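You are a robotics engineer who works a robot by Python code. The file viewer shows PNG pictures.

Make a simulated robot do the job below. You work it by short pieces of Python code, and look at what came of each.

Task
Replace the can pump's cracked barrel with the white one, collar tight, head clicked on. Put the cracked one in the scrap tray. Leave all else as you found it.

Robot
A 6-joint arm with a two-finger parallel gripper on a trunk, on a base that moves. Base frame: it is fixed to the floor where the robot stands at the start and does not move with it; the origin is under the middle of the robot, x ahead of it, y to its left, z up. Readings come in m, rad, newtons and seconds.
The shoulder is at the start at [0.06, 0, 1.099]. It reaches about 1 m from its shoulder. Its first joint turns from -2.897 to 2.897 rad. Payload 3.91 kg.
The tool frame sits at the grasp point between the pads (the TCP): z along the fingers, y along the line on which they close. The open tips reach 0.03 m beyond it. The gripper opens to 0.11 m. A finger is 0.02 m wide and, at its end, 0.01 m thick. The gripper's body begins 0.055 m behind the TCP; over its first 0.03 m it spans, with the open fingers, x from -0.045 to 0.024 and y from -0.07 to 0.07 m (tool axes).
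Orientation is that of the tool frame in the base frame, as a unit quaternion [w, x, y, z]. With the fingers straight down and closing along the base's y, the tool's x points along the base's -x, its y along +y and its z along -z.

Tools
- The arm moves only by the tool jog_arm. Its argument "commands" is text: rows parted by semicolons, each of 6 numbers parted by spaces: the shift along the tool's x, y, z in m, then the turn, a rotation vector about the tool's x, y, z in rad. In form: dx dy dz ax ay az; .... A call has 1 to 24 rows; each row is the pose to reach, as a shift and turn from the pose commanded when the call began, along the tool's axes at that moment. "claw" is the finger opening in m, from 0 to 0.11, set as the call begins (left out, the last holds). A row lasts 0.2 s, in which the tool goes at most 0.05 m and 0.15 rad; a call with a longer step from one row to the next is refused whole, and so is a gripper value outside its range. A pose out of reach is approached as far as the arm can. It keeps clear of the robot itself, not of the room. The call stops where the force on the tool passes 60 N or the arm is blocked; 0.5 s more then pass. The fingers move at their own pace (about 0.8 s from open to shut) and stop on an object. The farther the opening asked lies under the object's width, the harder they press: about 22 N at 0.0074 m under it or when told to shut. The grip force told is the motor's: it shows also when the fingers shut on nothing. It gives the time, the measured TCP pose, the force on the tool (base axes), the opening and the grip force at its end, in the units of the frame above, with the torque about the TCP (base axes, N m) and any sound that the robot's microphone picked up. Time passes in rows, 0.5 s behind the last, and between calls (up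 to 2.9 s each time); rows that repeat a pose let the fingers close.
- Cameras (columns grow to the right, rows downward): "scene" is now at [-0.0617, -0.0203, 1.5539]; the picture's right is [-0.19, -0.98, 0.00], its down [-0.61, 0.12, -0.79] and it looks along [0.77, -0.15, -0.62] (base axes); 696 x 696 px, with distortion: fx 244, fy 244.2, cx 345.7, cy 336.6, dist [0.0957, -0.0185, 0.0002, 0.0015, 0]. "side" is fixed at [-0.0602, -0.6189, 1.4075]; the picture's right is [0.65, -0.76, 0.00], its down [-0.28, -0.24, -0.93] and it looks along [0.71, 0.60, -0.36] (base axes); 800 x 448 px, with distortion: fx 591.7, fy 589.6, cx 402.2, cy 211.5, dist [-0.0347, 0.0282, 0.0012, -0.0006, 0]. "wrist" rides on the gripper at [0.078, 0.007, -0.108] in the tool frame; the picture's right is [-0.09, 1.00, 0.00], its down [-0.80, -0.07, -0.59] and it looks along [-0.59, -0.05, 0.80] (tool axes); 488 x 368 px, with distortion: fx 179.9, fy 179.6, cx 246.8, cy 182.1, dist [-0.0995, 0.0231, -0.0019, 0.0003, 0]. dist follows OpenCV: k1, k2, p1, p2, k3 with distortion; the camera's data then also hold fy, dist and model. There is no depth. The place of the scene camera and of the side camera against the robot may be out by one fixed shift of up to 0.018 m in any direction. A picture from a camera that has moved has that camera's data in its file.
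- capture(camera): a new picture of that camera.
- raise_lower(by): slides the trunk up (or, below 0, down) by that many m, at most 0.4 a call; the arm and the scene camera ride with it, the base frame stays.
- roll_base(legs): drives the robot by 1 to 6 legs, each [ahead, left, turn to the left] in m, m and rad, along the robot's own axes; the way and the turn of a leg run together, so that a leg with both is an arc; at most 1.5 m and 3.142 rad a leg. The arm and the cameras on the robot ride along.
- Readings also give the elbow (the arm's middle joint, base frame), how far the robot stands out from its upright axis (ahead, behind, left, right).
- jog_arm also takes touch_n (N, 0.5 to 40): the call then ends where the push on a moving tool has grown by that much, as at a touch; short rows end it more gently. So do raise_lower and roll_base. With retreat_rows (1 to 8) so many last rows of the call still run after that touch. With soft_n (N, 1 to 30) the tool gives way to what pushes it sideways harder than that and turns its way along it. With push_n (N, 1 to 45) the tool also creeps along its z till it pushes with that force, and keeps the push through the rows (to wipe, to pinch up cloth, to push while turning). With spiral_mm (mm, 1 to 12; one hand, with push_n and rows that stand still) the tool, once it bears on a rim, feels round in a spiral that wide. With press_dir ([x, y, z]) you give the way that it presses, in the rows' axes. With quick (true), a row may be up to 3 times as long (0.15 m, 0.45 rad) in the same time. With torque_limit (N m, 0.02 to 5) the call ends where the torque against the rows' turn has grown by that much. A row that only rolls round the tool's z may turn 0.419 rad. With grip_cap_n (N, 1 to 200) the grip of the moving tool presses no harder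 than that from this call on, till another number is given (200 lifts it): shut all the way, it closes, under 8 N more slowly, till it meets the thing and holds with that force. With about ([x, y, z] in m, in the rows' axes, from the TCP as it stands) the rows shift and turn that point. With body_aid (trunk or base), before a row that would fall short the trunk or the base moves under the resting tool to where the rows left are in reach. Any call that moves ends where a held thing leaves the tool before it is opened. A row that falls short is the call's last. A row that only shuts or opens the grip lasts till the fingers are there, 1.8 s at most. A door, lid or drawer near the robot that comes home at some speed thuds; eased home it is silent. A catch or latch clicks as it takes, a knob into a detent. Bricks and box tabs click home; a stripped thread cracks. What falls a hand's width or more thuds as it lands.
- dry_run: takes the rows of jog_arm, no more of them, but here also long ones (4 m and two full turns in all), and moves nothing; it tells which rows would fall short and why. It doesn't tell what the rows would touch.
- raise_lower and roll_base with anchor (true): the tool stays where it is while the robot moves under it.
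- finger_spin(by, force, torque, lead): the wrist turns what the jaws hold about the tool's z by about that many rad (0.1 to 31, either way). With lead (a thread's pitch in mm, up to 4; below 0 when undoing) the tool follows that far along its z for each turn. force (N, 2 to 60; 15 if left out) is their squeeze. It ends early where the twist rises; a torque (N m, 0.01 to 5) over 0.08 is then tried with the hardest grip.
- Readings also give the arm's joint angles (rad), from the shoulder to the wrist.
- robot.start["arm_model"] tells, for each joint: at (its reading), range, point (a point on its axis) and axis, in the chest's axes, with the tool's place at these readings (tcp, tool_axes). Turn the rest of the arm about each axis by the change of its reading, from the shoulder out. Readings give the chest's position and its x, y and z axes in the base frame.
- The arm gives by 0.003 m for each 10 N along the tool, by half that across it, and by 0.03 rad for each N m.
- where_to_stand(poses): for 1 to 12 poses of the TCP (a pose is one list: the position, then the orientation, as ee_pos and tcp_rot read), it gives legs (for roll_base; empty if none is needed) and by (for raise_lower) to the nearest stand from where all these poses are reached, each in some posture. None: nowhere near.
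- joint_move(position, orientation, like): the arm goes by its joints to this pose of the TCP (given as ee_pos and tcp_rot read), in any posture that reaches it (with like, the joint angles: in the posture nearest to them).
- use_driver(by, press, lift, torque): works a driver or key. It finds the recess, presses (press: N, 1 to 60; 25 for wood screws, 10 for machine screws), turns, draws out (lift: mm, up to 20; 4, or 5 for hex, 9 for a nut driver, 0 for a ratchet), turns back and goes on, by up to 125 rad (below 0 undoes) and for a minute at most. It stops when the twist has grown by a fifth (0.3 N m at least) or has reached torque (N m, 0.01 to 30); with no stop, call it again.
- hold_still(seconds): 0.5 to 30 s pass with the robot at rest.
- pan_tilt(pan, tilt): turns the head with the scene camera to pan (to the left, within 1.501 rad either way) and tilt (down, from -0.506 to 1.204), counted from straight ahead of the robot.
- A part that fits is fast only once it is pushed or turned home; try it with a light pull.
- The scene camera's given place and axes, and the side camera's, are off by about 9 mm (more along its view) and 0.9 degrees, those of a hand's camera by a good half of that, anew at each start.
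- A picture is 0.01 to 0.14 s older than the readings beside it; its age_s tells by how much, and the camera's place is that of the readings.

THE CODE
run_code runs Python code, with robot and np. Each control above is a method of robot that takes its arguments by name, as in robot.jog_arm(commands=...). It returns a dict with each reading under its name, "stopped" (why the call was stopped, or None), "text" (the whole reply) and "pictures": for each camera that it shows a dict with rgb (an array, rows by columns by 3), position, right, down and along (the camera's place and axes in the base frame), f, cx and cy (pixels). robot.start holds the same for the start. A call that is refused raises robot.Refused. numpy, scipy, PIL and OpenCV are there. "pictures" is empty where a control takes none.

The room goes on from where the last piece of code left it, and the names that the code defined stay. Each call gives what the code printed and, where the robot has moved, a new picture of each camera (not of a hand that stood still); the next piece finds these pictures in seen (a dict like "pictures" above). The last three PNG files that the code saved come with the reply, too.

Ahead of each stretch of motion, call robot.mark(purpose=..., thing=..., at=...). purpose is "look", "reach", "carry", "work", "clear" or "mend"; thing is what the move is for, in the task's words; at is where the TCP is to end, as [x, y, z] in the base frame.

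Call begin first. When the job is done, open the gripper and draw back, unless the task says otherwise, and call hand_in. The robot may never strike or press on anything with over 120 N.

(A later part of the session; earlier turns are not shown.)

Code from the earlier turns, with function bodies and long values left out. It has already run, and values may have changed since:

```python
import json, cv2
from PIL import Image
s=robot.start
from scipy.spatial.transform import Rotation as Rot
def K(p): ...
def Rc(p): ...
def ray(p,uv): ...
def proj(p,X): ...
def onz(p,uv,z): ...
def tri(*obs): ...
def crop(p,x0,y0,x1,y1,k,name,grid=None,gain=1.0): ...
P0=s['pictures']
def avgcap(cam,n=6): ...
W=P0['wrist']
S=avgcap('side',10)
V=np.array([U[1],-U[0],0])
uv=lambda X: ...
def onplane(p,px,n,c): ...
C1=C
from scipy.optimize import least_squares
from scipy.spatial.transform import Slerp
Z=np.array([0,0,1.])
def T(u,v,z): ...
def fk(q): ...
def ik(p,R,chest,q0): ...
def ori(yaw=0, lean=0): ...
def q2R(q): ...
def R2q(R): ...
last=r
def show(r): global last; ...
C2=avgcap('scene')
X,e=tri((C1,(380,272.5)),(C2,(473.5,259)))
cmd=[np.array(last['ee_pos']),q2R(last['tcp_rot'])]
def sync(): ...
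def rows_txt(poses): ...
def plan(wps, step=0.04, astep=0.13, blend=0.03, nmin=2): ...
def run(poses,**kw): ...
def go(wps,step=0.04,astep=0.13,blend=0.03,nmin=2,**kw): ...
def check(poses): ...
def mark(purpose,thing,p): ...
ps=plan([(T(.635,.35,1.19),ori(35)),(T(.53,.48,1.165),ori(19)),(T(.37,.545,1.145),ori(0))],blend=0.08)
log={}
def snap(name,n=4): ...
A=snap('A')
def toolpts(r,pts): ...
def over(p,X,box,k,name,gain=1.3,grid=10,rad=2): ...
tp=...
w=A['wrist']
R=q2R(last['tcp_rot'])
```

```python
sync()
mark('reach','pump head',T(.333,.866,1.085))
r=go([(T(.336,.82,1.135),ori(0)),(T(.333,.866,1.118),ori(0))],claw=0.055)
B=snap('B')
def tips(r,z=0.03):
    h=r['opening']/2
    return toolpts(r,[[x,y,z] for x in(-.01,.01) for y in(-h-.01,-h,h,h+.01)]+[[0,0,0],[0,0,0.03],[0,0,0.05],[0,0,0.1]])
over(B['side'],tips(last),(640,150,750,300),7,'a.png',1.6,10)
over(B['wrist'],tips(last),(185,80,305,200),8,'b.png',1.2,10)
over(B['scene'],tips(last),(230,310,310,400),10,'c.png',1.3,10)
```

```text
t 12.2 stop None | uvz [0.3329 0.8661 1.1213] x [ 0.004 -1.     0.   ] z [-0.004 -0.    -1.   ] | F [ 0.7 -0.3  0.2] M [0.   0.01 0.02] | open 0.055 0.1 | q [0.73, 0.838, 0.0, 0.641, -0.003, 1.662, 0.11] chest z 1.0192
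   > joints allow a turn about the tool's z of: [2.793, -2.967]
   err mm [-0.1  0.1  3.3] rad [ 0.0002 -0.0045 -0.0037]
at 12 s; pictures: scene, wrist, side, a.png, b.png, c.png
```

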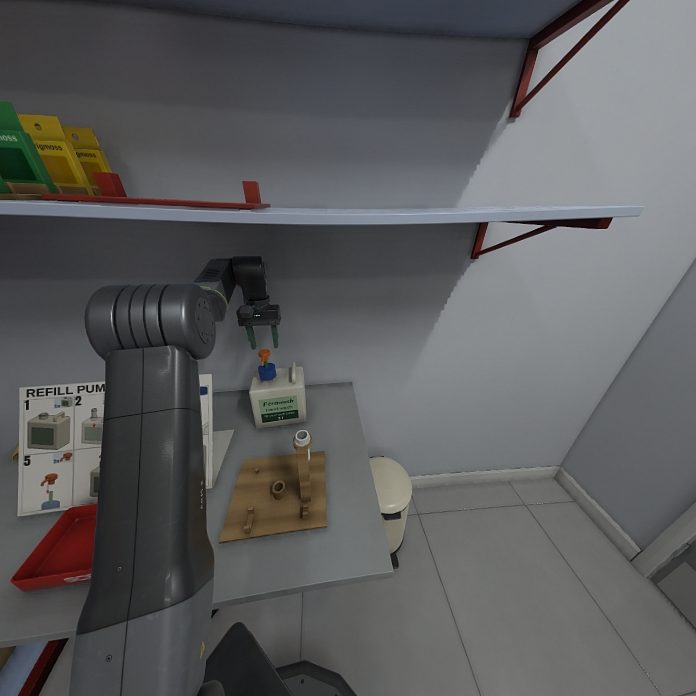

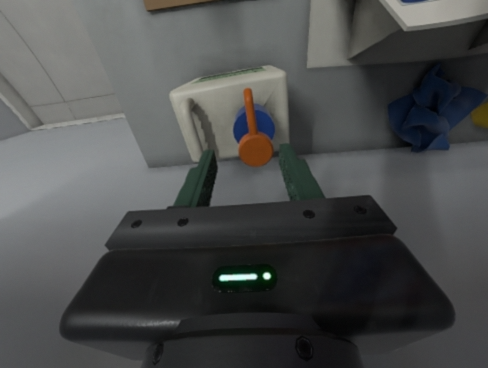

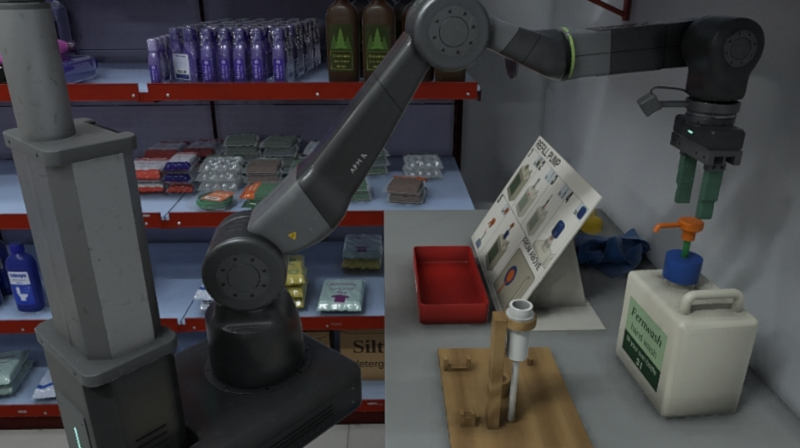

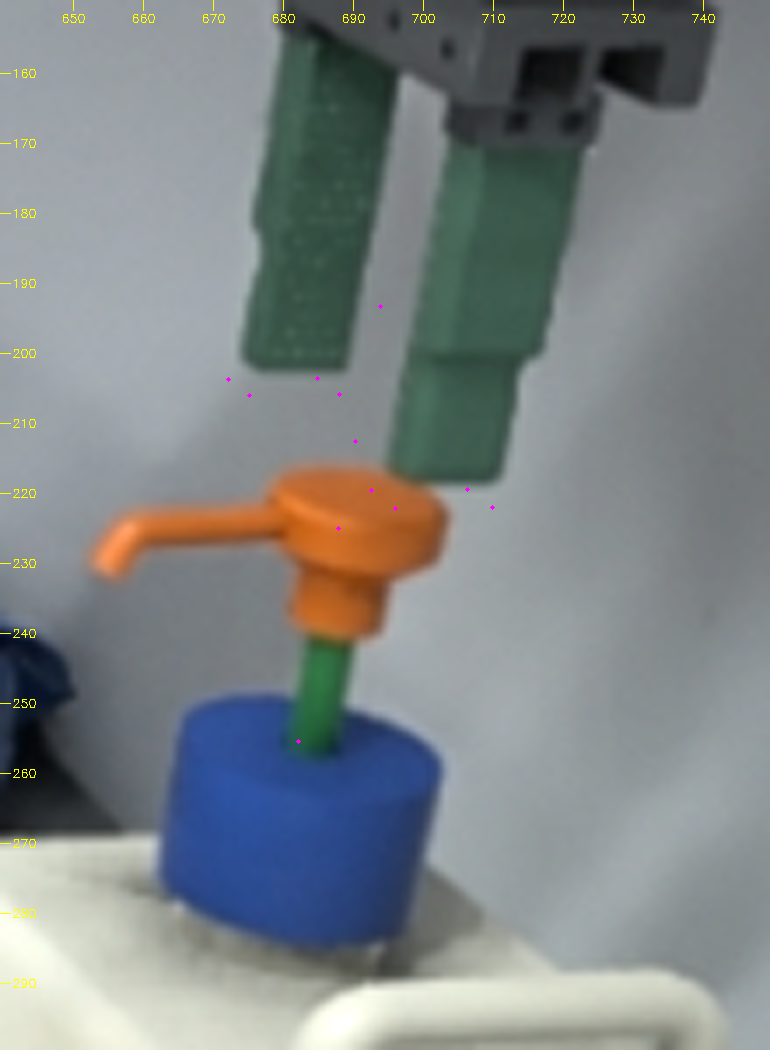

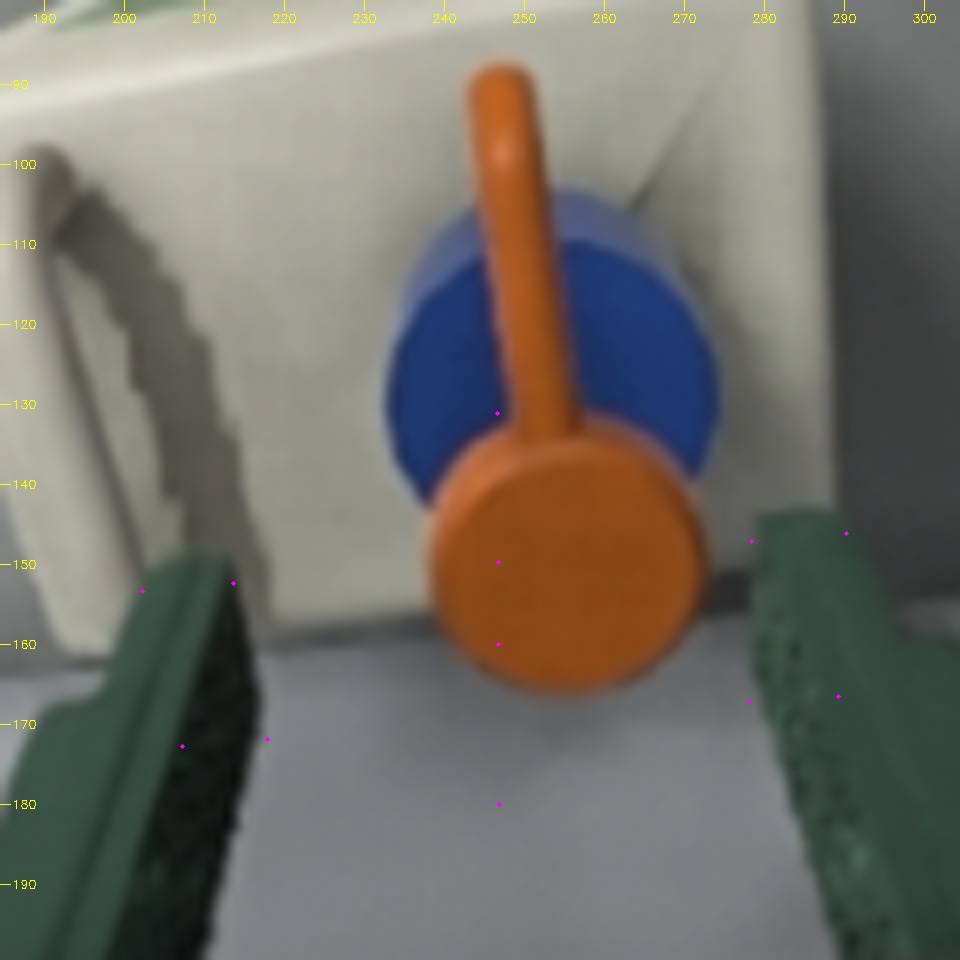

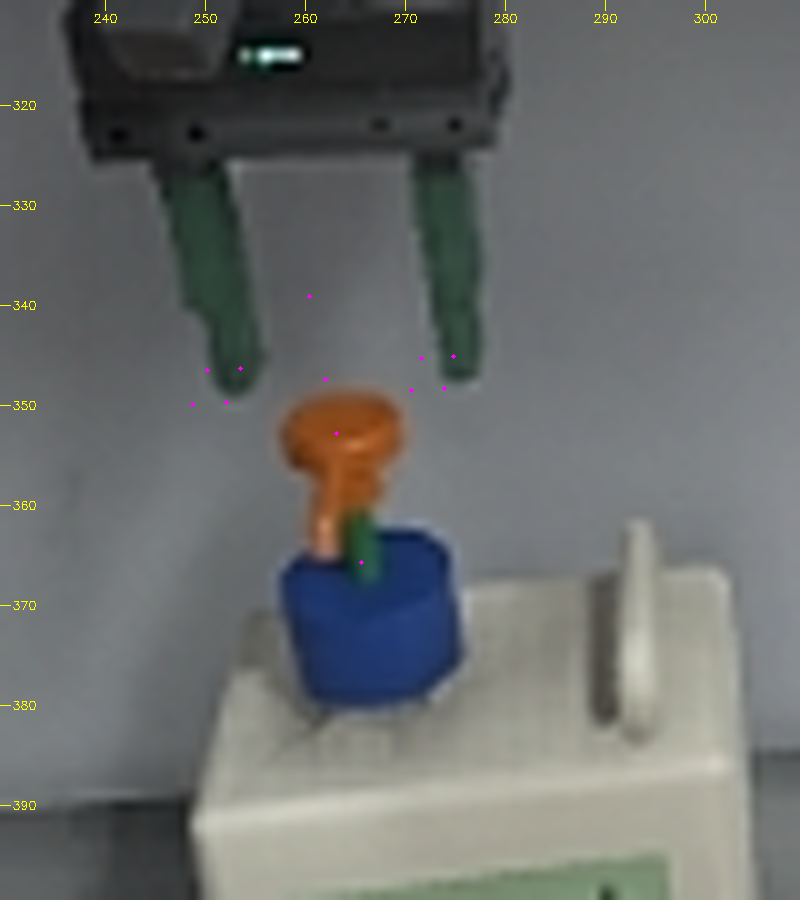

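```python
for n_,r_,w in [('0',s,P0['wrist']),('A',A['r'],A['wrist']),('B',B['r'],B['wrist'])]:
    R=q2R(r_['tcp_rot']);d=w['position']-np.array(r_['ee_pos']);
    a,b,_=fk(r_['joint angles']);CA=np.array(r_['chest axes']).T
    print(n_,R.T@d,(R.T@Rc(w))[:,2],'fk-ee',uv(CA@a+r_['chest position']-r_['ee_pos']))
cal={c:np.zeros(6) for c in('side','scene','wrist')}
def kind(p): return {591.7:'side',244.0:'scene',179.9:'wrist'}[p['f']]
def fix(p,c=None):
    c=(c or cal)[kind(p)];R=Rc(p);q=dict(p);q['position']=p['position']+R@c[:3]
    R=R@Rot.from_rotvec(c[3:]).as_matrix();q['right'],q['down'],q['along']=R.T;return q
WA=A['wrist'];WB=B['wrist']
pts=dict(
 head=[(C1,(196.3,350)),(S,(690.6,220.8)),(C2,(264.2,351.8)),(WB,(255.3,151.2))],
 collar=[(S,(684.2,256.3)),(WB,(253.6,129.8))],
 barrel=[(C1,(208.5,415)),(S,(520.7,304.7)),(W,(89.5,205.5)),(C2,(302,433.3)),(WA,(153.5,159.4))],
 cup=[(C1,(196,458.5)),(W,(134.5,185.5)),(C2,(278.4,485.4)),(WA,(211,119.8))],
 peg=[(S,(529.7,357.3)),(C2,(256.7,468.2)),(WA,(243.4,139.7))],
 b1=[(C1,(174,439.5)),(S,(548.5,346.8)),(C2,(243,458.5)),(WA,(262.5,152.3))],
 b2=[(C1,(137.5,500)),(S,(437.3,348)),(C2,(218.8,541)),(WA,(259.5,74.2))],
 b3=[(C1,(229.5,486.3)),(C2,(326.4,524.5)),(WA,(155.6,85.7)),(W,(118.5,151.5))],
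 b4=[(C1,(246.5,432.3)),(C2,(324.3,450)),(WA,(178.5,159.3)),(W,(103.5,182))],
 cardfoot=[(C1,(174.5,416)),(S,(605.5,329)),(C2,(234.4,428.7)),(WB,(307.5,67.5))],
 cardtop=[(C1,(143.5,368)),(S,(601.5,196.5)),(C2,(212,373))],
 tc=[(C1,(291,377)),(W,(60.5,204.5)),(C2,(351.8,381.5)),(WB,(147,166.5))],
)
known=[]
def kn(L,cam,tp,px,w=1): known.append((L[cam],toolpts(L['r'],[tp])[0],px,w))
h=.0275
kn(B,'wrist',[.01,-h,.03],(213.3,149.2));kn(B,'wrist',[.01,h,.03],(279.2,143.5));kn(B,'wrist',[-.01,-h,.03],(217.6,168),.5);kn(B,'wrist',[-.01,h,.03],(278.8,163),.5)
kn(B,'side',[.01,h,.03],(676,202.4));kn(B,'side',[-.01,h,.03],(689.2,202.3));kn(B,'side',[.01,-h-.01,.03],(697.3,218.5));kn(B,'side',[-.01,-h-.01,.03],(711,218.4))
kn(B,'scene',[.01,h+.005,.03],(252.6,349));kn(B,'scene',[.01,-h-.005,.03],(275.2,347.6))
h=.035
kn(A,'wrist',[.01,-h,.03],(204.7,149.8));kn(A,'wrist',[.01,h,.03],(287.8,142.9))
kn(A,'side',[.01,-h-.01,.03],(468.3,198.8));kn(A,'side',[-.01,-h-.01,.03],(482,198.8))
kn(A,'scene',[.01,h+.005,.03],(186,431.2));kn(A,'scene',[.01,-h-.005,.03],(234.3,426))
def BA():
    names=list(pts);X0=[tri(*[(fix(p),u) for p,u in pts[n]])[0] for n in names]
    def un(x): return dict(side=x[:6],scene=x[6:12],wrist=x[12:18]),x[18:].reshape(-1,3)
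    def f(x):
        c,X=un(x);o=[]
        for n,Xi in zip(names,X):
            for p,u in pts[n]: o+=list((proj(fix(p,c),Xi)[0]-u)/.5)
        for p,Xi,u,w in known: o+=list((proj(fix(p,c),Xi)[0]-u)/.5*w)
        for k in c: o+=list(c[k][:3]/(.004 if k=='wrist' else .01))+list(c[k][3:]/(.007 if k=='wrist' else .012))
        return np.array(o)
    o=least_squares(f,np.r_[cal['side'],cal['scene'],cal['wrist'],np.ravel(X0)],loss='soft_l1',x_scale=.01)
    c,X=un(o.x);cal.update(c);print(cal)
    for n,Xi in zip(names,X): print(n,uv(Xi),[tuple((proj(fix(p),Xi)[0]-u).round(1)) for p,u in pts[n]])
    print([(kind(p),*(proj(fix(p),Xi)[0]-u).round(1).tolist()) for p,Xi,u,w in known])
    return dict(zip(names,X))
np.set_printoptions(legacy='1.25') if int(np.__version__[0])>=2 else None
PT=BA()
```

```text
0 [ 0.0789  0.0052 -0.109 ] [-0.5931 -0.0528  0.8034] fk-ee [-0.0011  0.0013 -0.0001]
A [ 0.0784  0.0049 -0.1088] [-0.5931 -0.0511  0.8035] fk-ee [-0.0017  0.0006  0.0017]
B [ 0.0778  0.0067 -0.1079] [-0.5926 -0.0518  0.8038] fk-ee [ 0.0002  0.0001 -0.0004]
{'side': array([ 0.0004,  0.0057,  0.0007, -0.0023, -0.0018, -0.0055]), 'scene': array([-0.0134,  0.0099,  0.005 ,  0.0112,  0.0027, -0.0085]), 'wrist': array([-0.0008,  0.0029, -0.0006, -0.002 ,  0.0083,  0.0017])}
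head [0.3413 0.8732 1.0686] [(-0.2, 0.1), (0.0, 0.1), (-0.1, -0.2), (-0.1, 0.0)]
collar [0.3416 0.8735 1.0093] [(-0.6, 0.1), (-0.1, 0.4)]
barrel [0.2129 0.5943 1.0034] [(-0.1, 0.4), (0.1, -0.0), (1.2, 0.7), (0.2, 0.6), (-0.4, 0.6)]
cup [0.2832 0.5893 0.8344] [(-0.1, 0.0), (0.2, 0.2), (0.2, 0.0), (-0.0, 0.0)]
peg [0.3532 0.6535 0.8198] [(-0.1, -0.0), (0.1, 0.3), (0.0, 0.7)]
b1 [0.4031 0.6993 0.8061] [(0.7, 0.3), (0.0, -0.3), (0.3, 0.3), (0.4, 0.1)]
b2 [0.4032 0.5045 0.8054] [(0.2, -0.8), (-0.2, 0.3), (0.0, -0.2), (0.5, -1.0)]
b3 [0.1639 0.5059 0.8023] [(-0.0, 0.1), (0.0, -0.2), (0.2, -0.2), (-0.2, -0.2)]
b4 [0.1637 0.6989 0.8062] [(-0.0, -0.2), (-0.2, -0.0), (0.2, -0.1), (-0.4, -0.6)]
cardfoot [0.4656 0.8233 0.8   ] [(-0.4, 0.2), (0.3, -0.0), (-0.3, -0.0), (-0.4, -0.1)]
cardtop [0.4631 0.78   1.0634] [(-0.1, -0.1), (0.0, -0.0), (0.0, 0.1)]
tc [0.032  1.0273 0.8006] [(-0.0, -0.3), (-0.2, -0.0), (-0.1, 0.3), (0.1, -0.0)]
[('wrist', -0.1, -0.3), ('wrist', -1.6, -0.0), ('wrist', -0.2, 0.5), ('wrist', -1.4, 0.8), ('side', 0.3, -0.0), ('side', 0.1, 0.1), ('side', -0.2, -0.1), ('side', 0.0, -0.0), ('scene', 0.7, -0.3), ('scene', 0.1, -0.1), ('wrist', 2.2, -0.4), ('wrist', 0.5, 0.0), ('side', -0.1, 0.0), ('side', 0.2, 0.0), ('scene', -0.0, -0.2), ('scene', -0.8, 0.1)]
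at 12 s; pictures: none, as the robot has not moved
```

```python
def fkpose(r):
    a,b,_=fk(r['joint angles']);CA=np.array(r['chest axes']).T
    return CA@a+np.array(r['chest position']),Rot.from_matrix(CA@b).as_matrix()
hist=[(s,P0['wrist']),(A['r'],A['wrist']),(B['r'],B['wrist'])]
def camoff():
    ts=[];Rs=[]
    for r_,w in hist:
        p,R=fkpose(r_);ts.append(R.T@(w['position']-p));Rs.append(R.T@Rc(w))
    return np.array(ts),Rot.from_matrix(np.array(Rs))
ts,Rs=camoff();print(ts,(Rs*Rs.mean().inv()).as_rotvec())
CT=ts.mean(0);CR=Rs.mean().as_matrix()
def campose(w):
    R=Rot.from_matrix(Rc(w)@CR.T).as_matrix();return w['position']-R@CT,R
def now(): return campose(robot.capture(camera='wrist')['pictures']['wrist'])
for L in (A,B): L['r']=dict(L['r']);p,R=campose(L['wrist']);L['r']['ee_pos']=p;L['r']['tcp_rot']=R2q(R)
def snap(name,n=4):
    L=dict(r=dict(last),side=avgcap('side',n),scene=avgcap('scene',n),wrist=avgcap('wrist',n));hist.append((last,L['wrist']))
    p,R=campose(L['wrist']);L['r']['ee_pos']=p;L['r']['tcp_rot']=R2q(R);L['p']=p;L['R']=R
    print(name,'est',uv(p),'x',uv(R[:,0]),'z',uv(R[:,2]));log[name]=L;return L
def sync(): cmd[0],cmd[1]=now()
known.clear()
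h=.0275
kn(B,'wrist',[.01,-h,.03],(213.3,149.2));kn(B,'wrist',[.01,h,.03],(279.2,143.5));kn(B,'wrist',[-.01,-h,.03],(217.6,168),.5);kn(B,'wrist',[-.01,h,.03],(278.8,163),.5)
kn(B,'side',[.01,h,.03],(676,202.4));kn(B,'side',[-.01,h,.03],(689.2,202.3));kn(B,'side',[.01,-h-.01,.03],(697.3,218.5));kn(B,'side',[-.01,-h-.01,.03],(711,218.4))
kn(B,'scene',[.01,h+.005,.03],(252.6,349));kn(B,'scene',[.01,-h-.005,.03],(275.2,347.6))
h=.035
kn(A,'wrist',[.01,-h,.03],(204.7,149.8));kn(A,'wrist',[.01,h,.03],(287.8,142.9))
kn(A,'side',[.01,-h-.01,.03],(468.3,198.8));kn(A,'side',[-.01,-h-.01,.03],(482,198.8))
kn(A,'scene',[.01,h+.005,.03],(186,431.2));kn(A,'scene',[.01,-h-.005,.03],(234.3,426))
PT=BA()
a=uv(onz(fix(WB),(247.3,96),1.064));b=uv(onz(fix(WB),(252.6,133),1.064));print('spout',a,b,np.degrees(np.arctan2(a[0]-b[0],b[1]-a[1])))
print('can base',[uv(onz(fix(S),p,0.8)) for p in [(615,355),(662,418),(737,413)]],[uv(onz(fix(C2),p,0.8)) for p in [(256,427.5),(305,420.5)]])
sync()
hp=PT['head']+Z*0.012
mark('reach','pump head',hp)
r=go([(hp+Z*.022,ori(0)),(hp,ori(0))],step=0.012,blend=0.008)
L=snap('C')
over(fix(L['side']),tips(L['r']),(640,150,750,300),7,'a.png',1.6,10)
over(fix(L['wrist']),tips(L['r']),(185,90,305,210),8,'b.png',1.2,10)
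```

```text
[[ 0.079   0.0069 -0.1091]
 [ 0.0787  0.0068 -0.1073]
 [ 0.078   0.0066 -0.1082]] [[ 0.0002 -0.0007 -0.0003]
 [-0.0002  0.0021 -0.0002]
 [-0.0001 -0.0013  0.0005]]
{'side': array([-0.0002,  0.0048,  0.0011, -0.0033, -0.0003, -0.005 ]), 'scene': array([-0.0126,  0.0097,  0.0068,  0.011 ,  0.0021, -0.0083]), 'wrist': array([-0.001 ,  0.0032,  0.0015, -0.0016,  0.0068,  0.0014])}
head [0.3406 0.8738 1.0686] [(-0.3, 0.1), (0.1, 0.1), (-0.1, -0.2), (-0.1, -0.0)]
collar [0.341  0.8741 1.0093] [(-0.4, 0.1), (-0.1, 0.4)]
barrel [0.2125 0.5948 1.0034] [(-0.3, 0.5), (0.2, 0.1), (1.0, 0.8), (0.1, 0.7), (-0.6, 0.6)]
cup [0.2827 0.5901 0.8343] [(-0.1, 0.0), (0.1, 0.2), (0.2, 0.1), (-0.0, 0.1)]
peg [0.3523 0.654  0.8201] [(-0.1, -0.0), (0.1, 0.3), (0.1, 0.7)]
b1 [0.4022 0.6998 0.8063] [(0.8, 0.3), (-0.0, -0.3), (0.3, 0.4), (0.5, 0.2)]
b2 [0.4023 0.5052 0.8058] [(0.2, -0.8), (-0.2, 0.2), (0.0, -0.2), (0.6, -1.2)]
b3 [0.1635 0.507  0.8021] [(-0.0, 0.0), (0.0, -0.2), (0.2, -0.2), (-0.3, -0.2)]
b4 [0.1633 0.6994 0.8063] [(-0.1, -0.2), (-0.2, 0.0), (0.2, -0.0), (-0.5, -0.6)]
cardfoot [0.4647 0.8243 0.7998] [(-0.3, 0.2), (0.4, 0.0), (-0.2, -0.1), (-0.1, -0.2)]
cardtop [0.4622 0.7806 1.0633] [(-0.0, -0.1), (0.0, -0.0), (0.0, 0.1)]
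tc [0.0319 1.0276 0.8006] [(-0.0, -0.3), (-0.2, -0.0), (-0.0, 0.3), (0.1, -0.0)]
[('wrist', 0.3, -0.4), ('wrist', -0.5, 0.0), ('wrist', 0.2, 0.6), ('wrist', -0.5, 1.0), ('side', 0.3, -0.1), ('side', 0.0, 0.0), ('side', -0.2, -0.0), ('side', -0.1, 0.0), ('scene', 0.5, -0.4), ('scene', -0.1, -0.1), ('wrist', 0.3, -0.3), ('wrist', -0.2, -0.0), ('side', -0.2, -0.0), ('side', 0.2, -0.0), ('scene', 0.1, -0.3), ('scene', -0.5, -0.0)]
spout [0.3373 0.8226 1.064 ] [0.3394 0.8565 1.064 ] -3.5356304931593012
can base [array([0.3831, 0.8116, 0.8   ]), array([0.2249, 0.8248, 0.8   ]), array([0.2325, 0.9429, 0.8   ])] [array([0.3931, 0.8193, 0.8   ]), array([0.2277, 0.83  , 0.8   ])]
t 13.7 stop None | uvz [0.341  0.8735 1.081 ] x [-0.005 -1.    -0.004] z [-0.005  0.004 -1.   ] | F [0.5 0.8 0.3] M [ 0.01 -0.01 -0.01] | open 0.055 0.1 | q [0.717, 0.864, 0.0, 0.707, -0.007, 1.566, 0.113] chest z 1.0192
   > joints allow a turn about the tool's z of: [2.793, -2.967]
   err mm [ 0.3 -0.2  0.4] rad [-0.0043 -0.0047  0.0052]
C est [0.3396 0.8728 1.0797] x [-0.0038 -1.     -0.0037] z [-0.0052  0.0037 -1.    ]
at 14 s; pictures: scene, wrist, side, a.png, b.png
```

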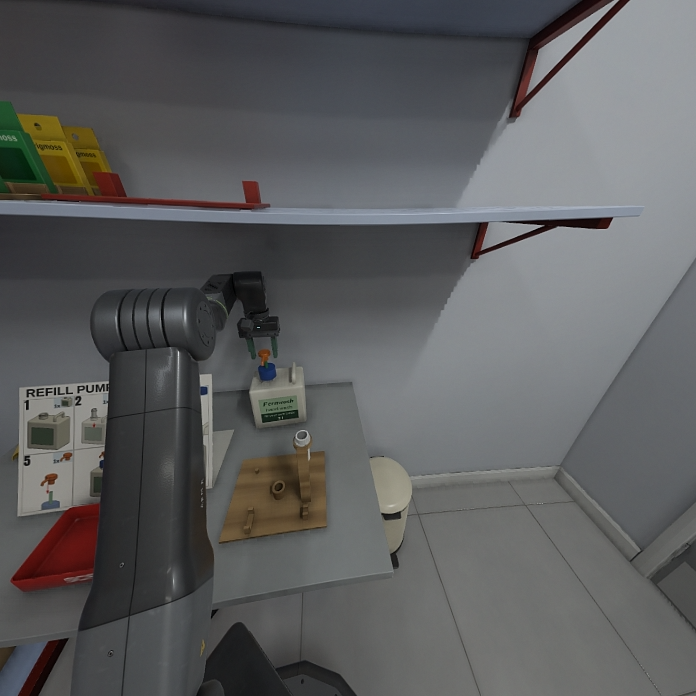

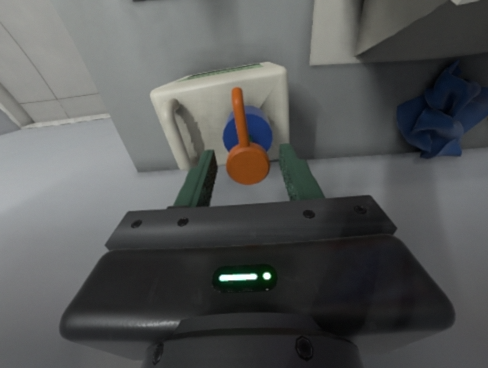

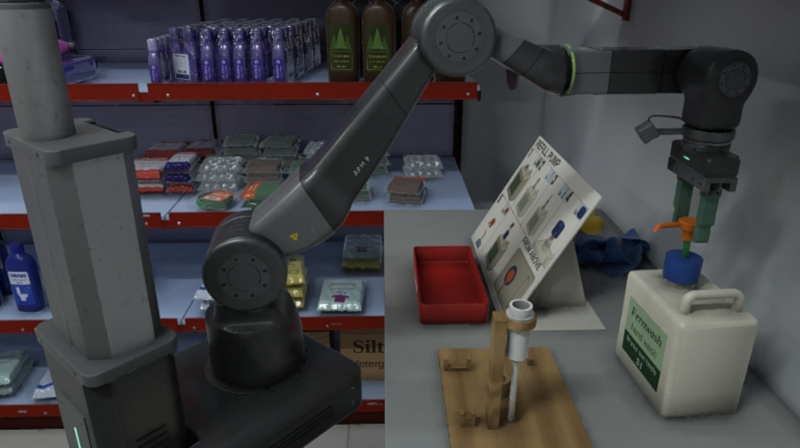

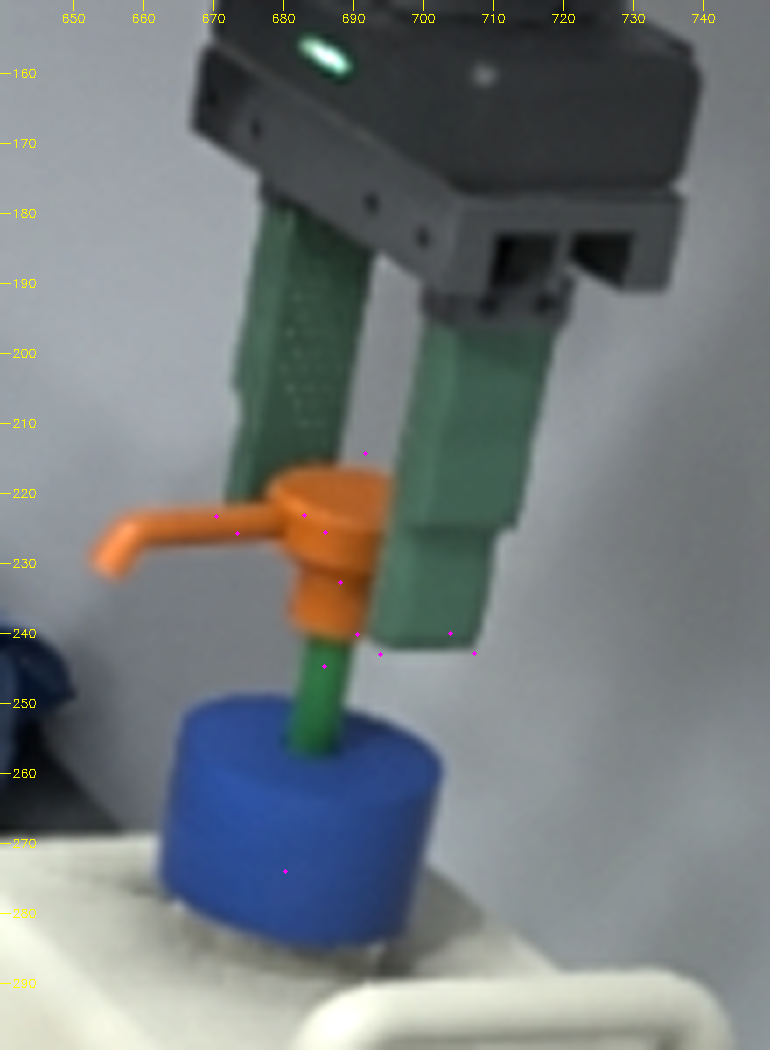

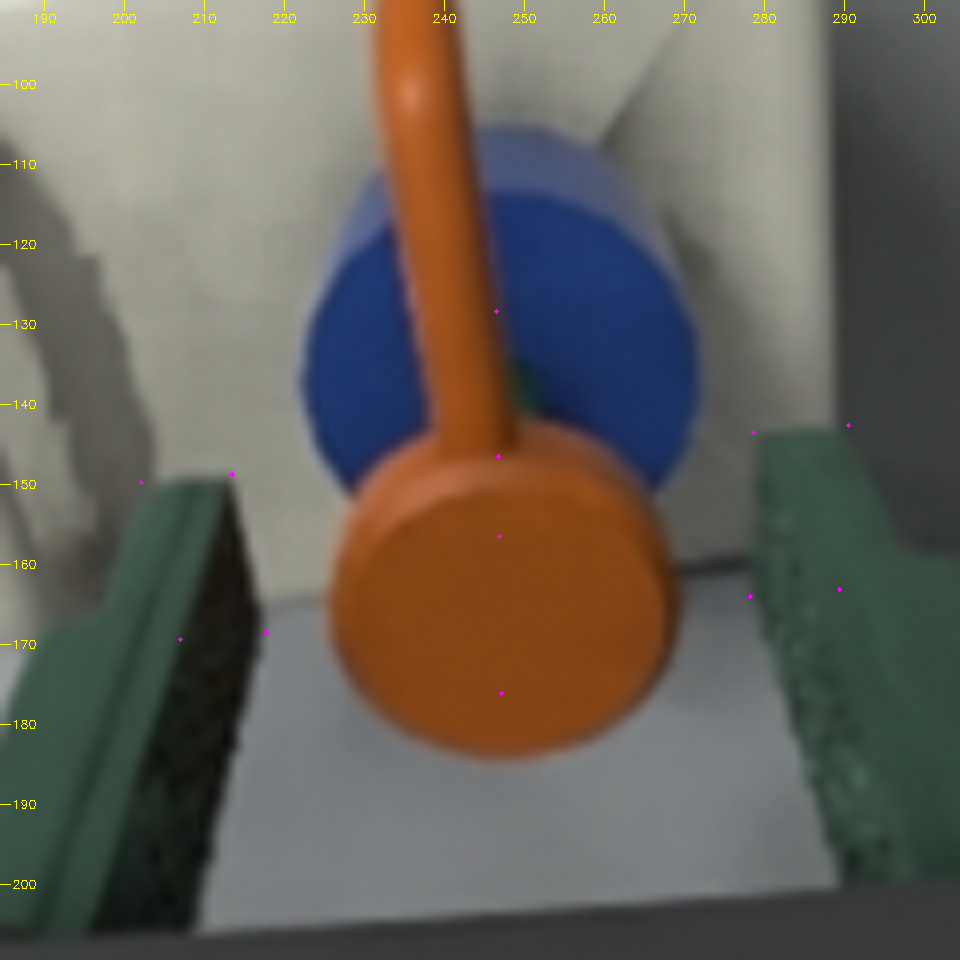

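```python
def hold(n=1,**kw): return run([(cmd[0].copy(),cmd[1].copy())]*n,**kw)
mark('work','pump head',cmd[0]+Z*.012)
r=hold(1,claw=0.0)
L=snap('headgrip')
r=go([(cmd[0]+Z*.012,cmd[1])],step=0.0025)
L=snap('D')
crop(L['side'],600,150,780,430,4,'a.png',20,1.5)
crop(L['wrist'],185,80,305,200,8,'b.png',10,1.2)
```

```text
t 14.9 stop None | uvz [0.3409 0.8742 1.0812] x [-0.005 -1.     0.   ] z [-0.004 -0.    -1.   ] | F [0.  0.3 0.4] M [0.01 0.01 0.03] | open 0.0345 22.2 | q [0.719, 0.869, 0.0, 0.698, -0.005, 1.573, 0.113] chest z 1.0192
   > mean force: [0.01, 0.14, 0.27]
   > joints allow a turn about the tool's z of: [2.793, -2.967]
   err mm [0.3 0.4 0.6] rad [ 0.0002 -0.0045  0.0052]
headgrip est [0.3406 0.8742 1.0793] x [-0.0044 -1.     -0.    ] z [-0.0048  0.0001 -1.    ]
t 16.7 stop None | uvz [0.3419 0.8734 1.0914] x [-0.005 -1.    -0.002] z [-0.004  0.002 -1.   ] | F [-0.4 -0.2 -2.8] M [-0.01  0.02 -0.03] | open 0.0345 22.7 | q [0.719, 0.864, 0.0, 0.674, -0.005, 1.6, 0.112] chest z 1.0192
   > joints allow a turn about the tool's z of: [2.793, -2.967]
   err mm [ 1.3 -0.4 -1.2] rad [-0.0016 -0.0037  0.0052]
D est [0.3407 0.8755 1.0908] x [-0.0057 -1.     -0.0014] z [-0.0032  0.0015 -1.    ]
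at 17 s; pictures: scene, wrist, side, a.png, b.png
```

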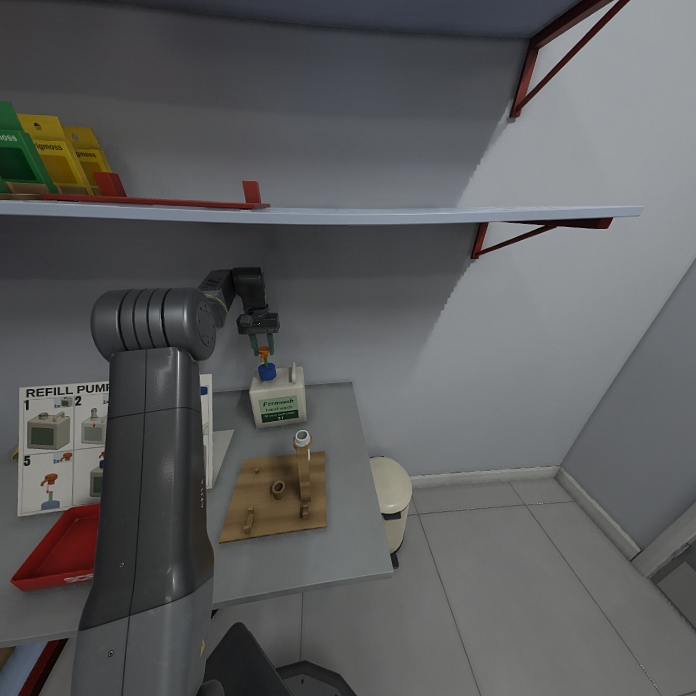

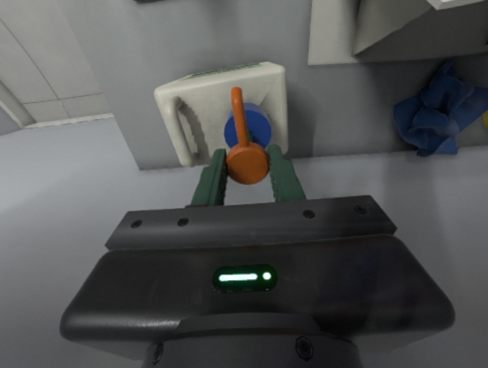

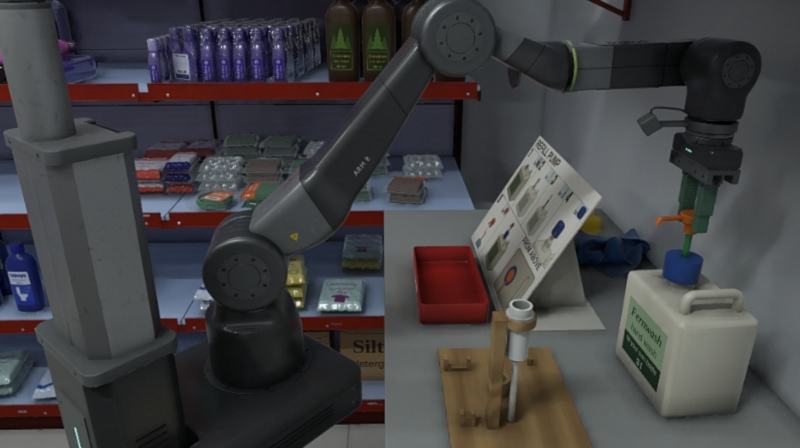

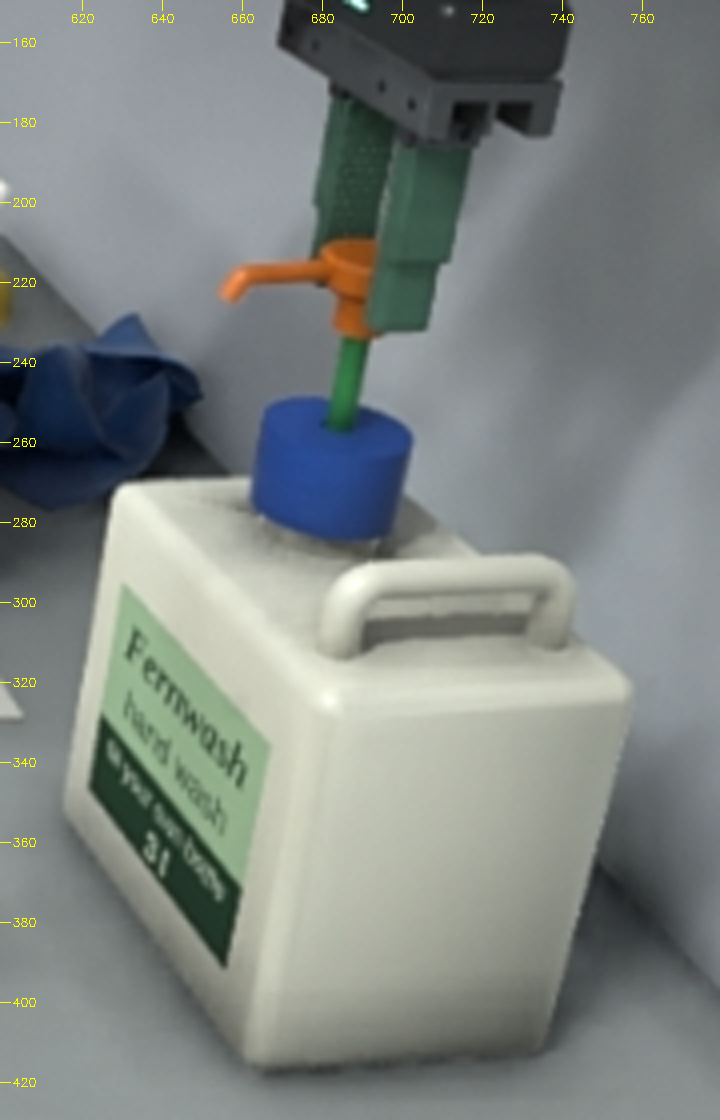

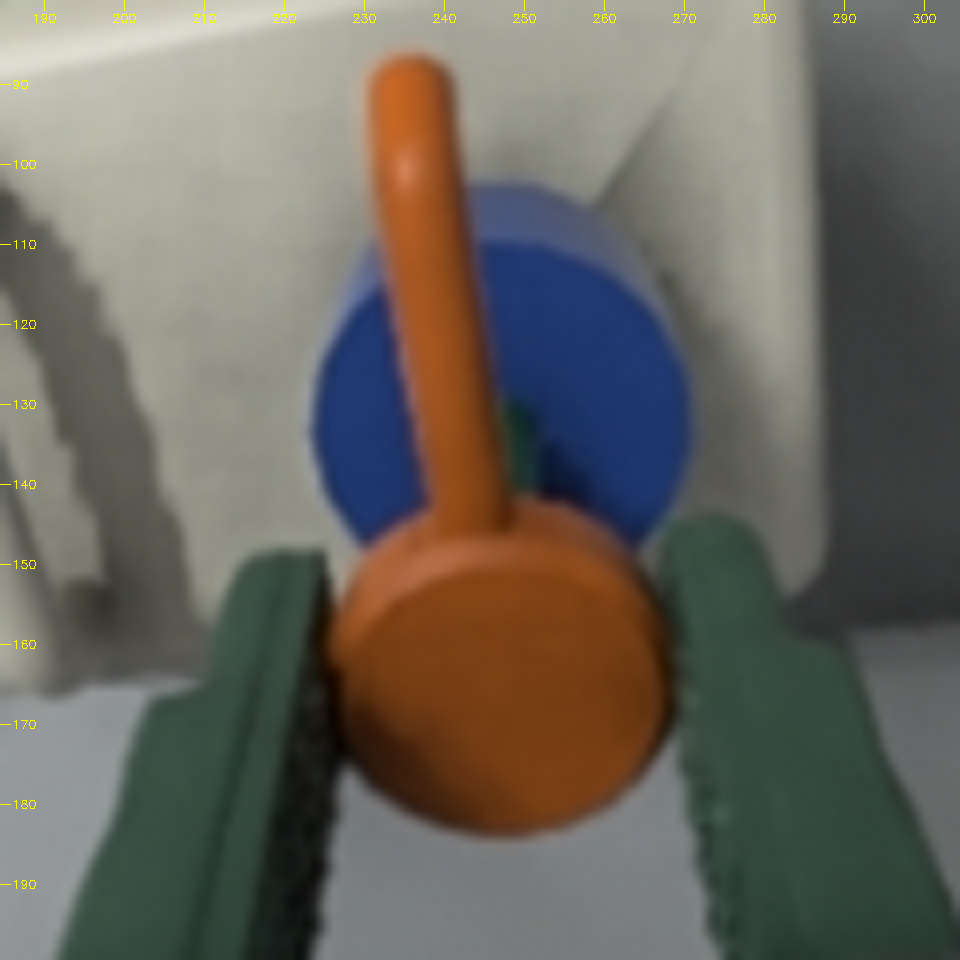

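```python
mark('work','pump head',cmd[0]+Z*.016)
r=go([(cmd[0]+Z*.016,cmd[1])],step=0.003)
L=snap('E')
crop(L['side'],600,150,780,430,4,'a.png',20,1.5)
crop(L['wrist'],185,80,305,200,8,'b.png',10,1.2)
crop(L['side'],650,190,720,290,10,'c.png',10,1.6)
```

```text
t 18.5 stop None | uvz [0.3394 0.8742 1.109 ] x [-0.005 -1.    -0.002] z [-0.004  0.002 -1.   ] | F [-0.5 -0.   0.3] M [-0.01  0.03  0.01] | open 0.0345 22.7 | q [0.719, 0.86, 0.0, 0.635, -0.005, 1.642, 0.112] chest z 1.0192
   > joints allow a turn about the tool's z of: [2.793, -2.967]
   > heard: pop
   err mm [-1.2  0.5  0.4] rad [-0.0016 -0.0037  0.0052]
E est [0.34   0.8734 1.1086] x [-0.0043 -1.     -0.0016] z [-0.0042  0.0016 -1.    ]
at 19 s; pictures: scene, wrist, side, a.png, b.png, c.png
```

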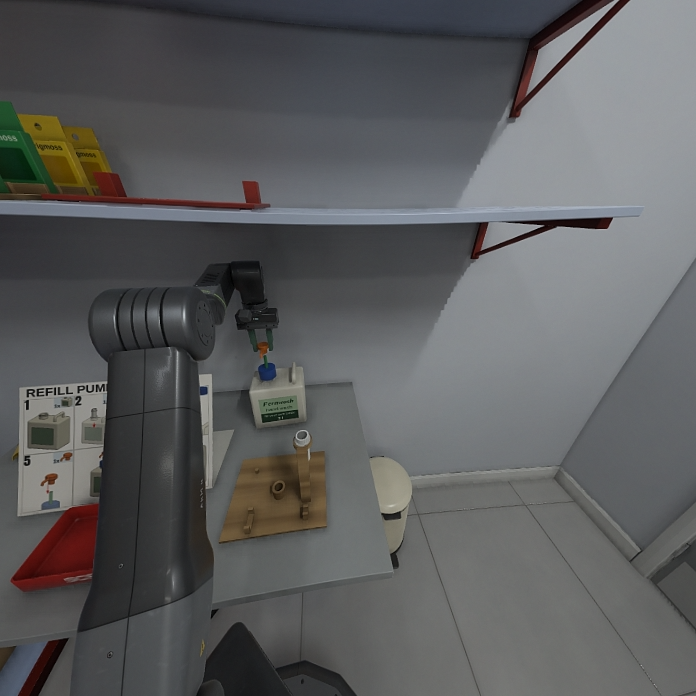

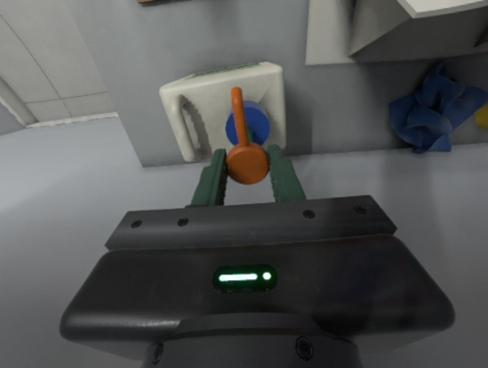

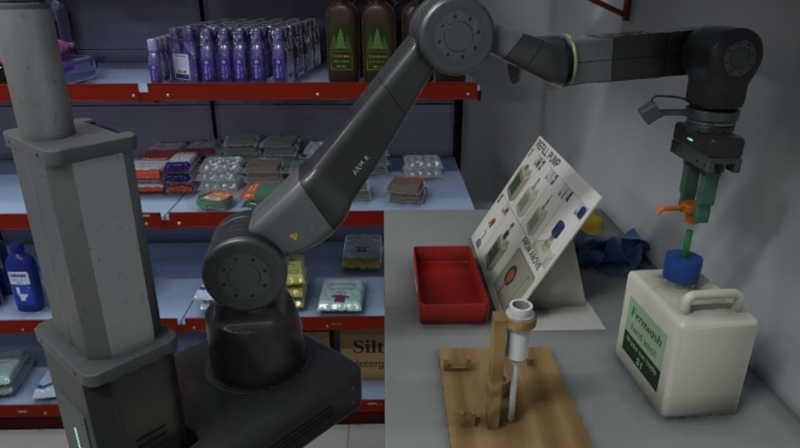

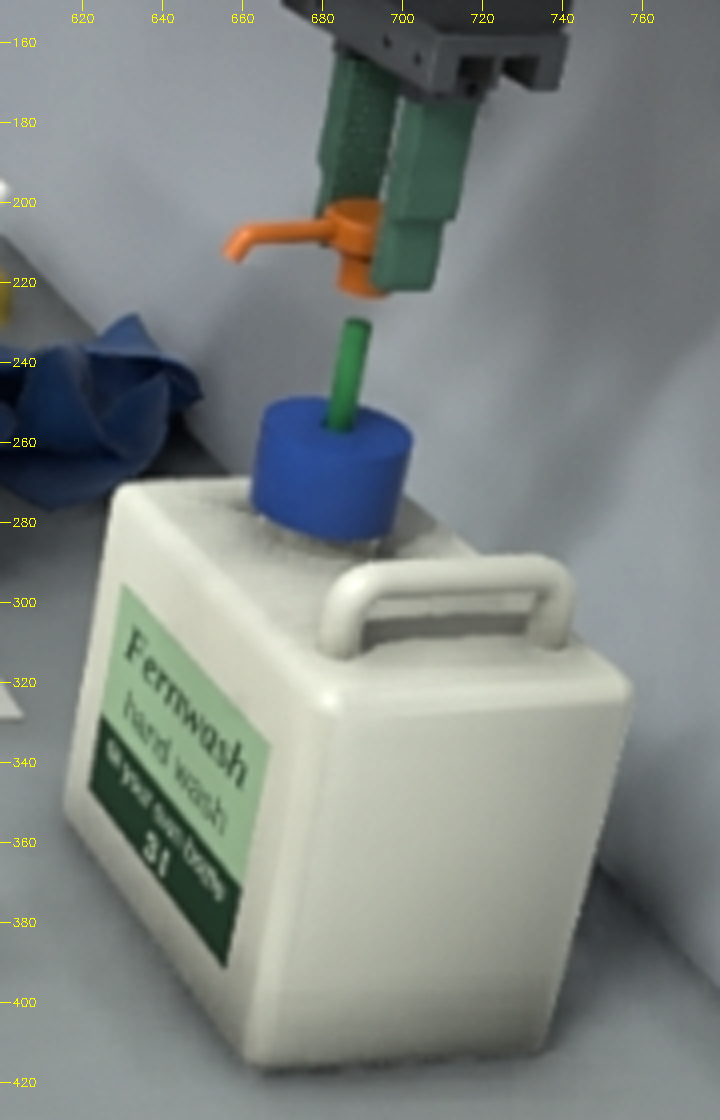

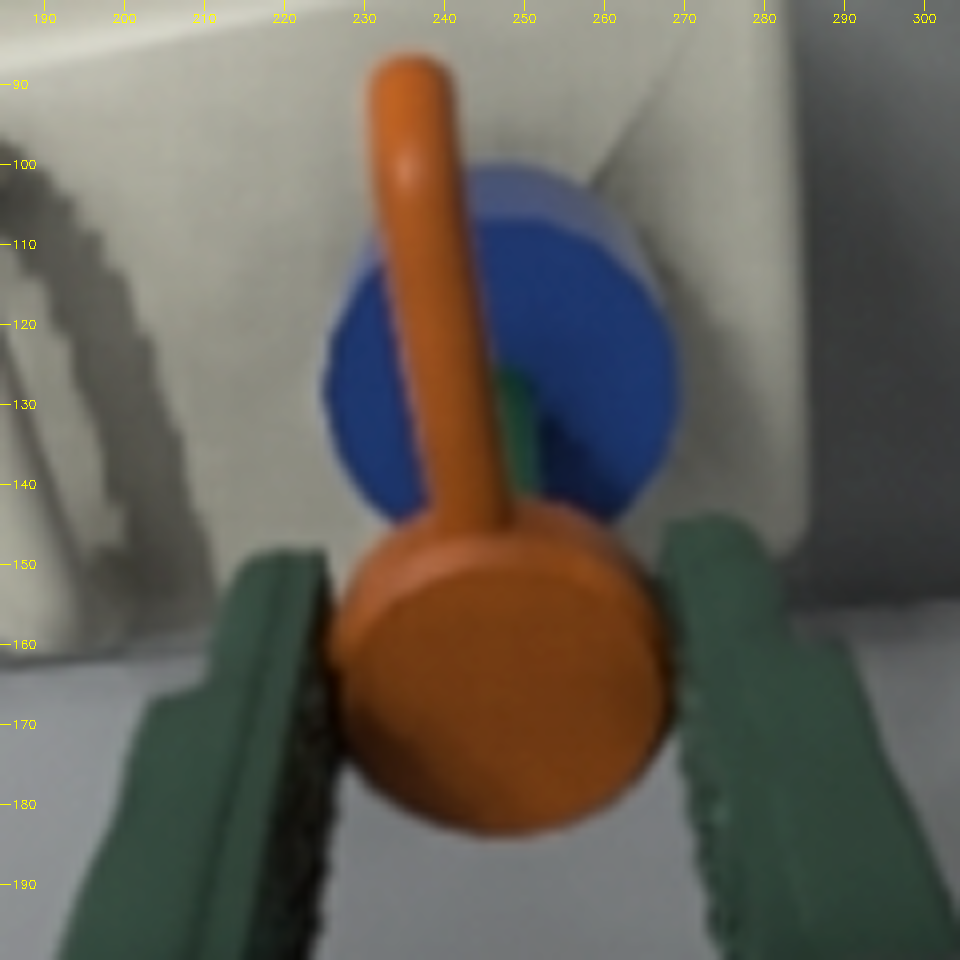

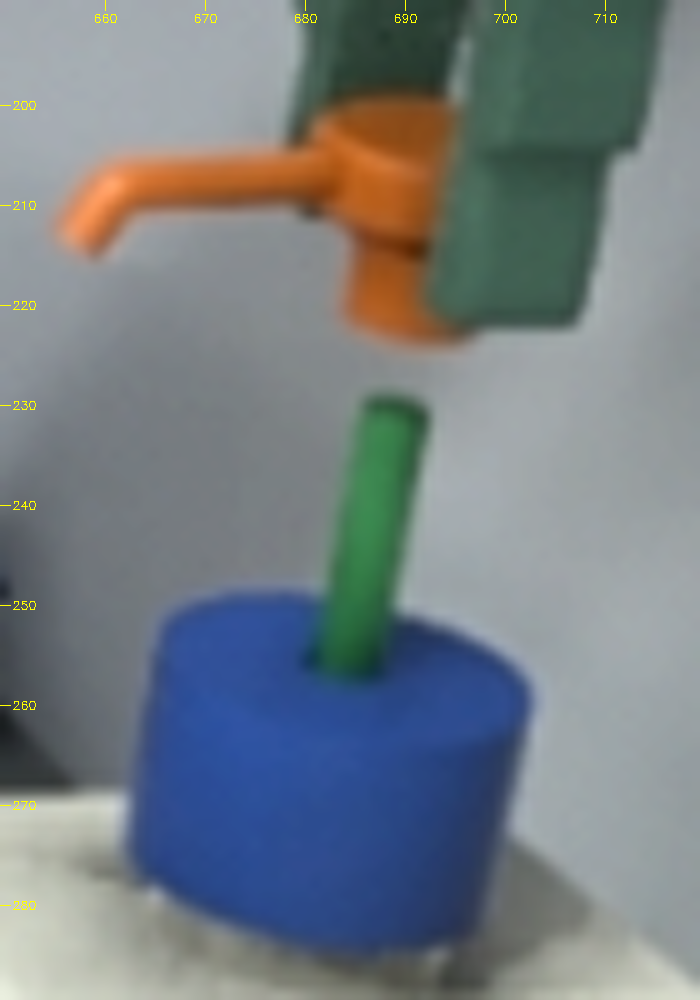

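```python
AX=PT['collar'].copy()
def axz(p,px,X):
    o,d=ray(fix(p),px);t=((X-o)[:2]@d[:2])/(d[:2]@d[:2]);q=o+t*d
    return uv(q)
print('stem top',axz(L['side'],(689,230.4),AX),'boss bottom',axz(L['side'],(690.8,221.3),AX))
sync()
pg=PT['peg'].copy();pg[2]=0.878
mark('carry','pump head',pg-Z*.031)
r=go([(T(.343,.78,1.112),ori(0)),(T(.3523,.654,0.99),ori(0)),(pg,ori(0))],blend=.05,step=.035)
L=snap('F')
X=[PT['peg'],PT['peg']+Z*.02,PT['cup'],PT['barrel']]
over(fix(L['side']),np.r_[tips(L['r'])[:10],X],(485,290,575,390),9,'a.png',1.6,10)
over(fix(L['wrist']),np.r_[tips(L['r']),X],(185,80,305,200),8,'b.png',1.2,10)
over(fix(L['scene']),np.r_[tips(L['r'])[:10],X],(215,410,315,510),9,'c.png',1.3,10)
```

```text
stem top [0.3409 0.8742 1.0529] boss bottom [0.3409 0.8742 1.0678]
t 21.7 stop None | uvz [0.3536 0.653  0.8768] x [ 0.002 -1.    -0.003] z [ 0.003  0.003 -1.   ] | F [-0.1 -0.5 -0.6] M [-0.01 -0.01 -0.01] | open 0.0345 21.7 | q [0.637, 0.684, 0.0, 1.726, 0.003, 0.724, 0.201] chest z 1.0192
   > joints allow a turn about the tool's z of: [2.793, -3.142]
   err mm [ 1.2 -1.  -1.2] rad [-0.0028  0.0035 -0.0019]
F est [0.3522 0.6558 0.8765] x [ 0.0053 -1.     -0.0061] z [ 0.0046  0.0061 -1.    ]
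Traceback (most recent call last):
  File "code17", line 14, in <module>
    over(fix(L['wrist']),np.r_[tips(L['r']),X],(185,80,305,200),8,'b.png',1.2,10)
    ~~~~^^^^^^^^^^^^^^^^^^^^^^^^^^^^^^^^^^^^^^^^^^^^^^^^^^^^^^^^^^^^^^^^^^^^^^^^^
  File "code11", line 10, in over
    cv2.circle(im,(int(round((a[0]-box[0]+.5)*k-.5)),int(round((a[1]-box[1]+.5)*k-.5))),rad,(255,0,255),-1)
    ~~~~~~~~~~^^^^^^^^^^^^^^^^^^^^^^^^^^^^^^^^^^^^^^^^^^^^^^^^^^^^^^^^^^^^^^^^^^^^^^^^^^^^^^^^^^^^^^^^^^^^^
cv2.error: OpenCV(4.12.0) :-1: error: (-5:Bad argument) in function 'circle'
> Overload resolution failed:
>  - Can't parse 'center'. Sequence item with index 0 has a wrong type
>  - Can't parse 'center'. Sequence item with index 0 has a wrong type
at 22 s; pictures: scene, wrist, side, a.png, b.png
```

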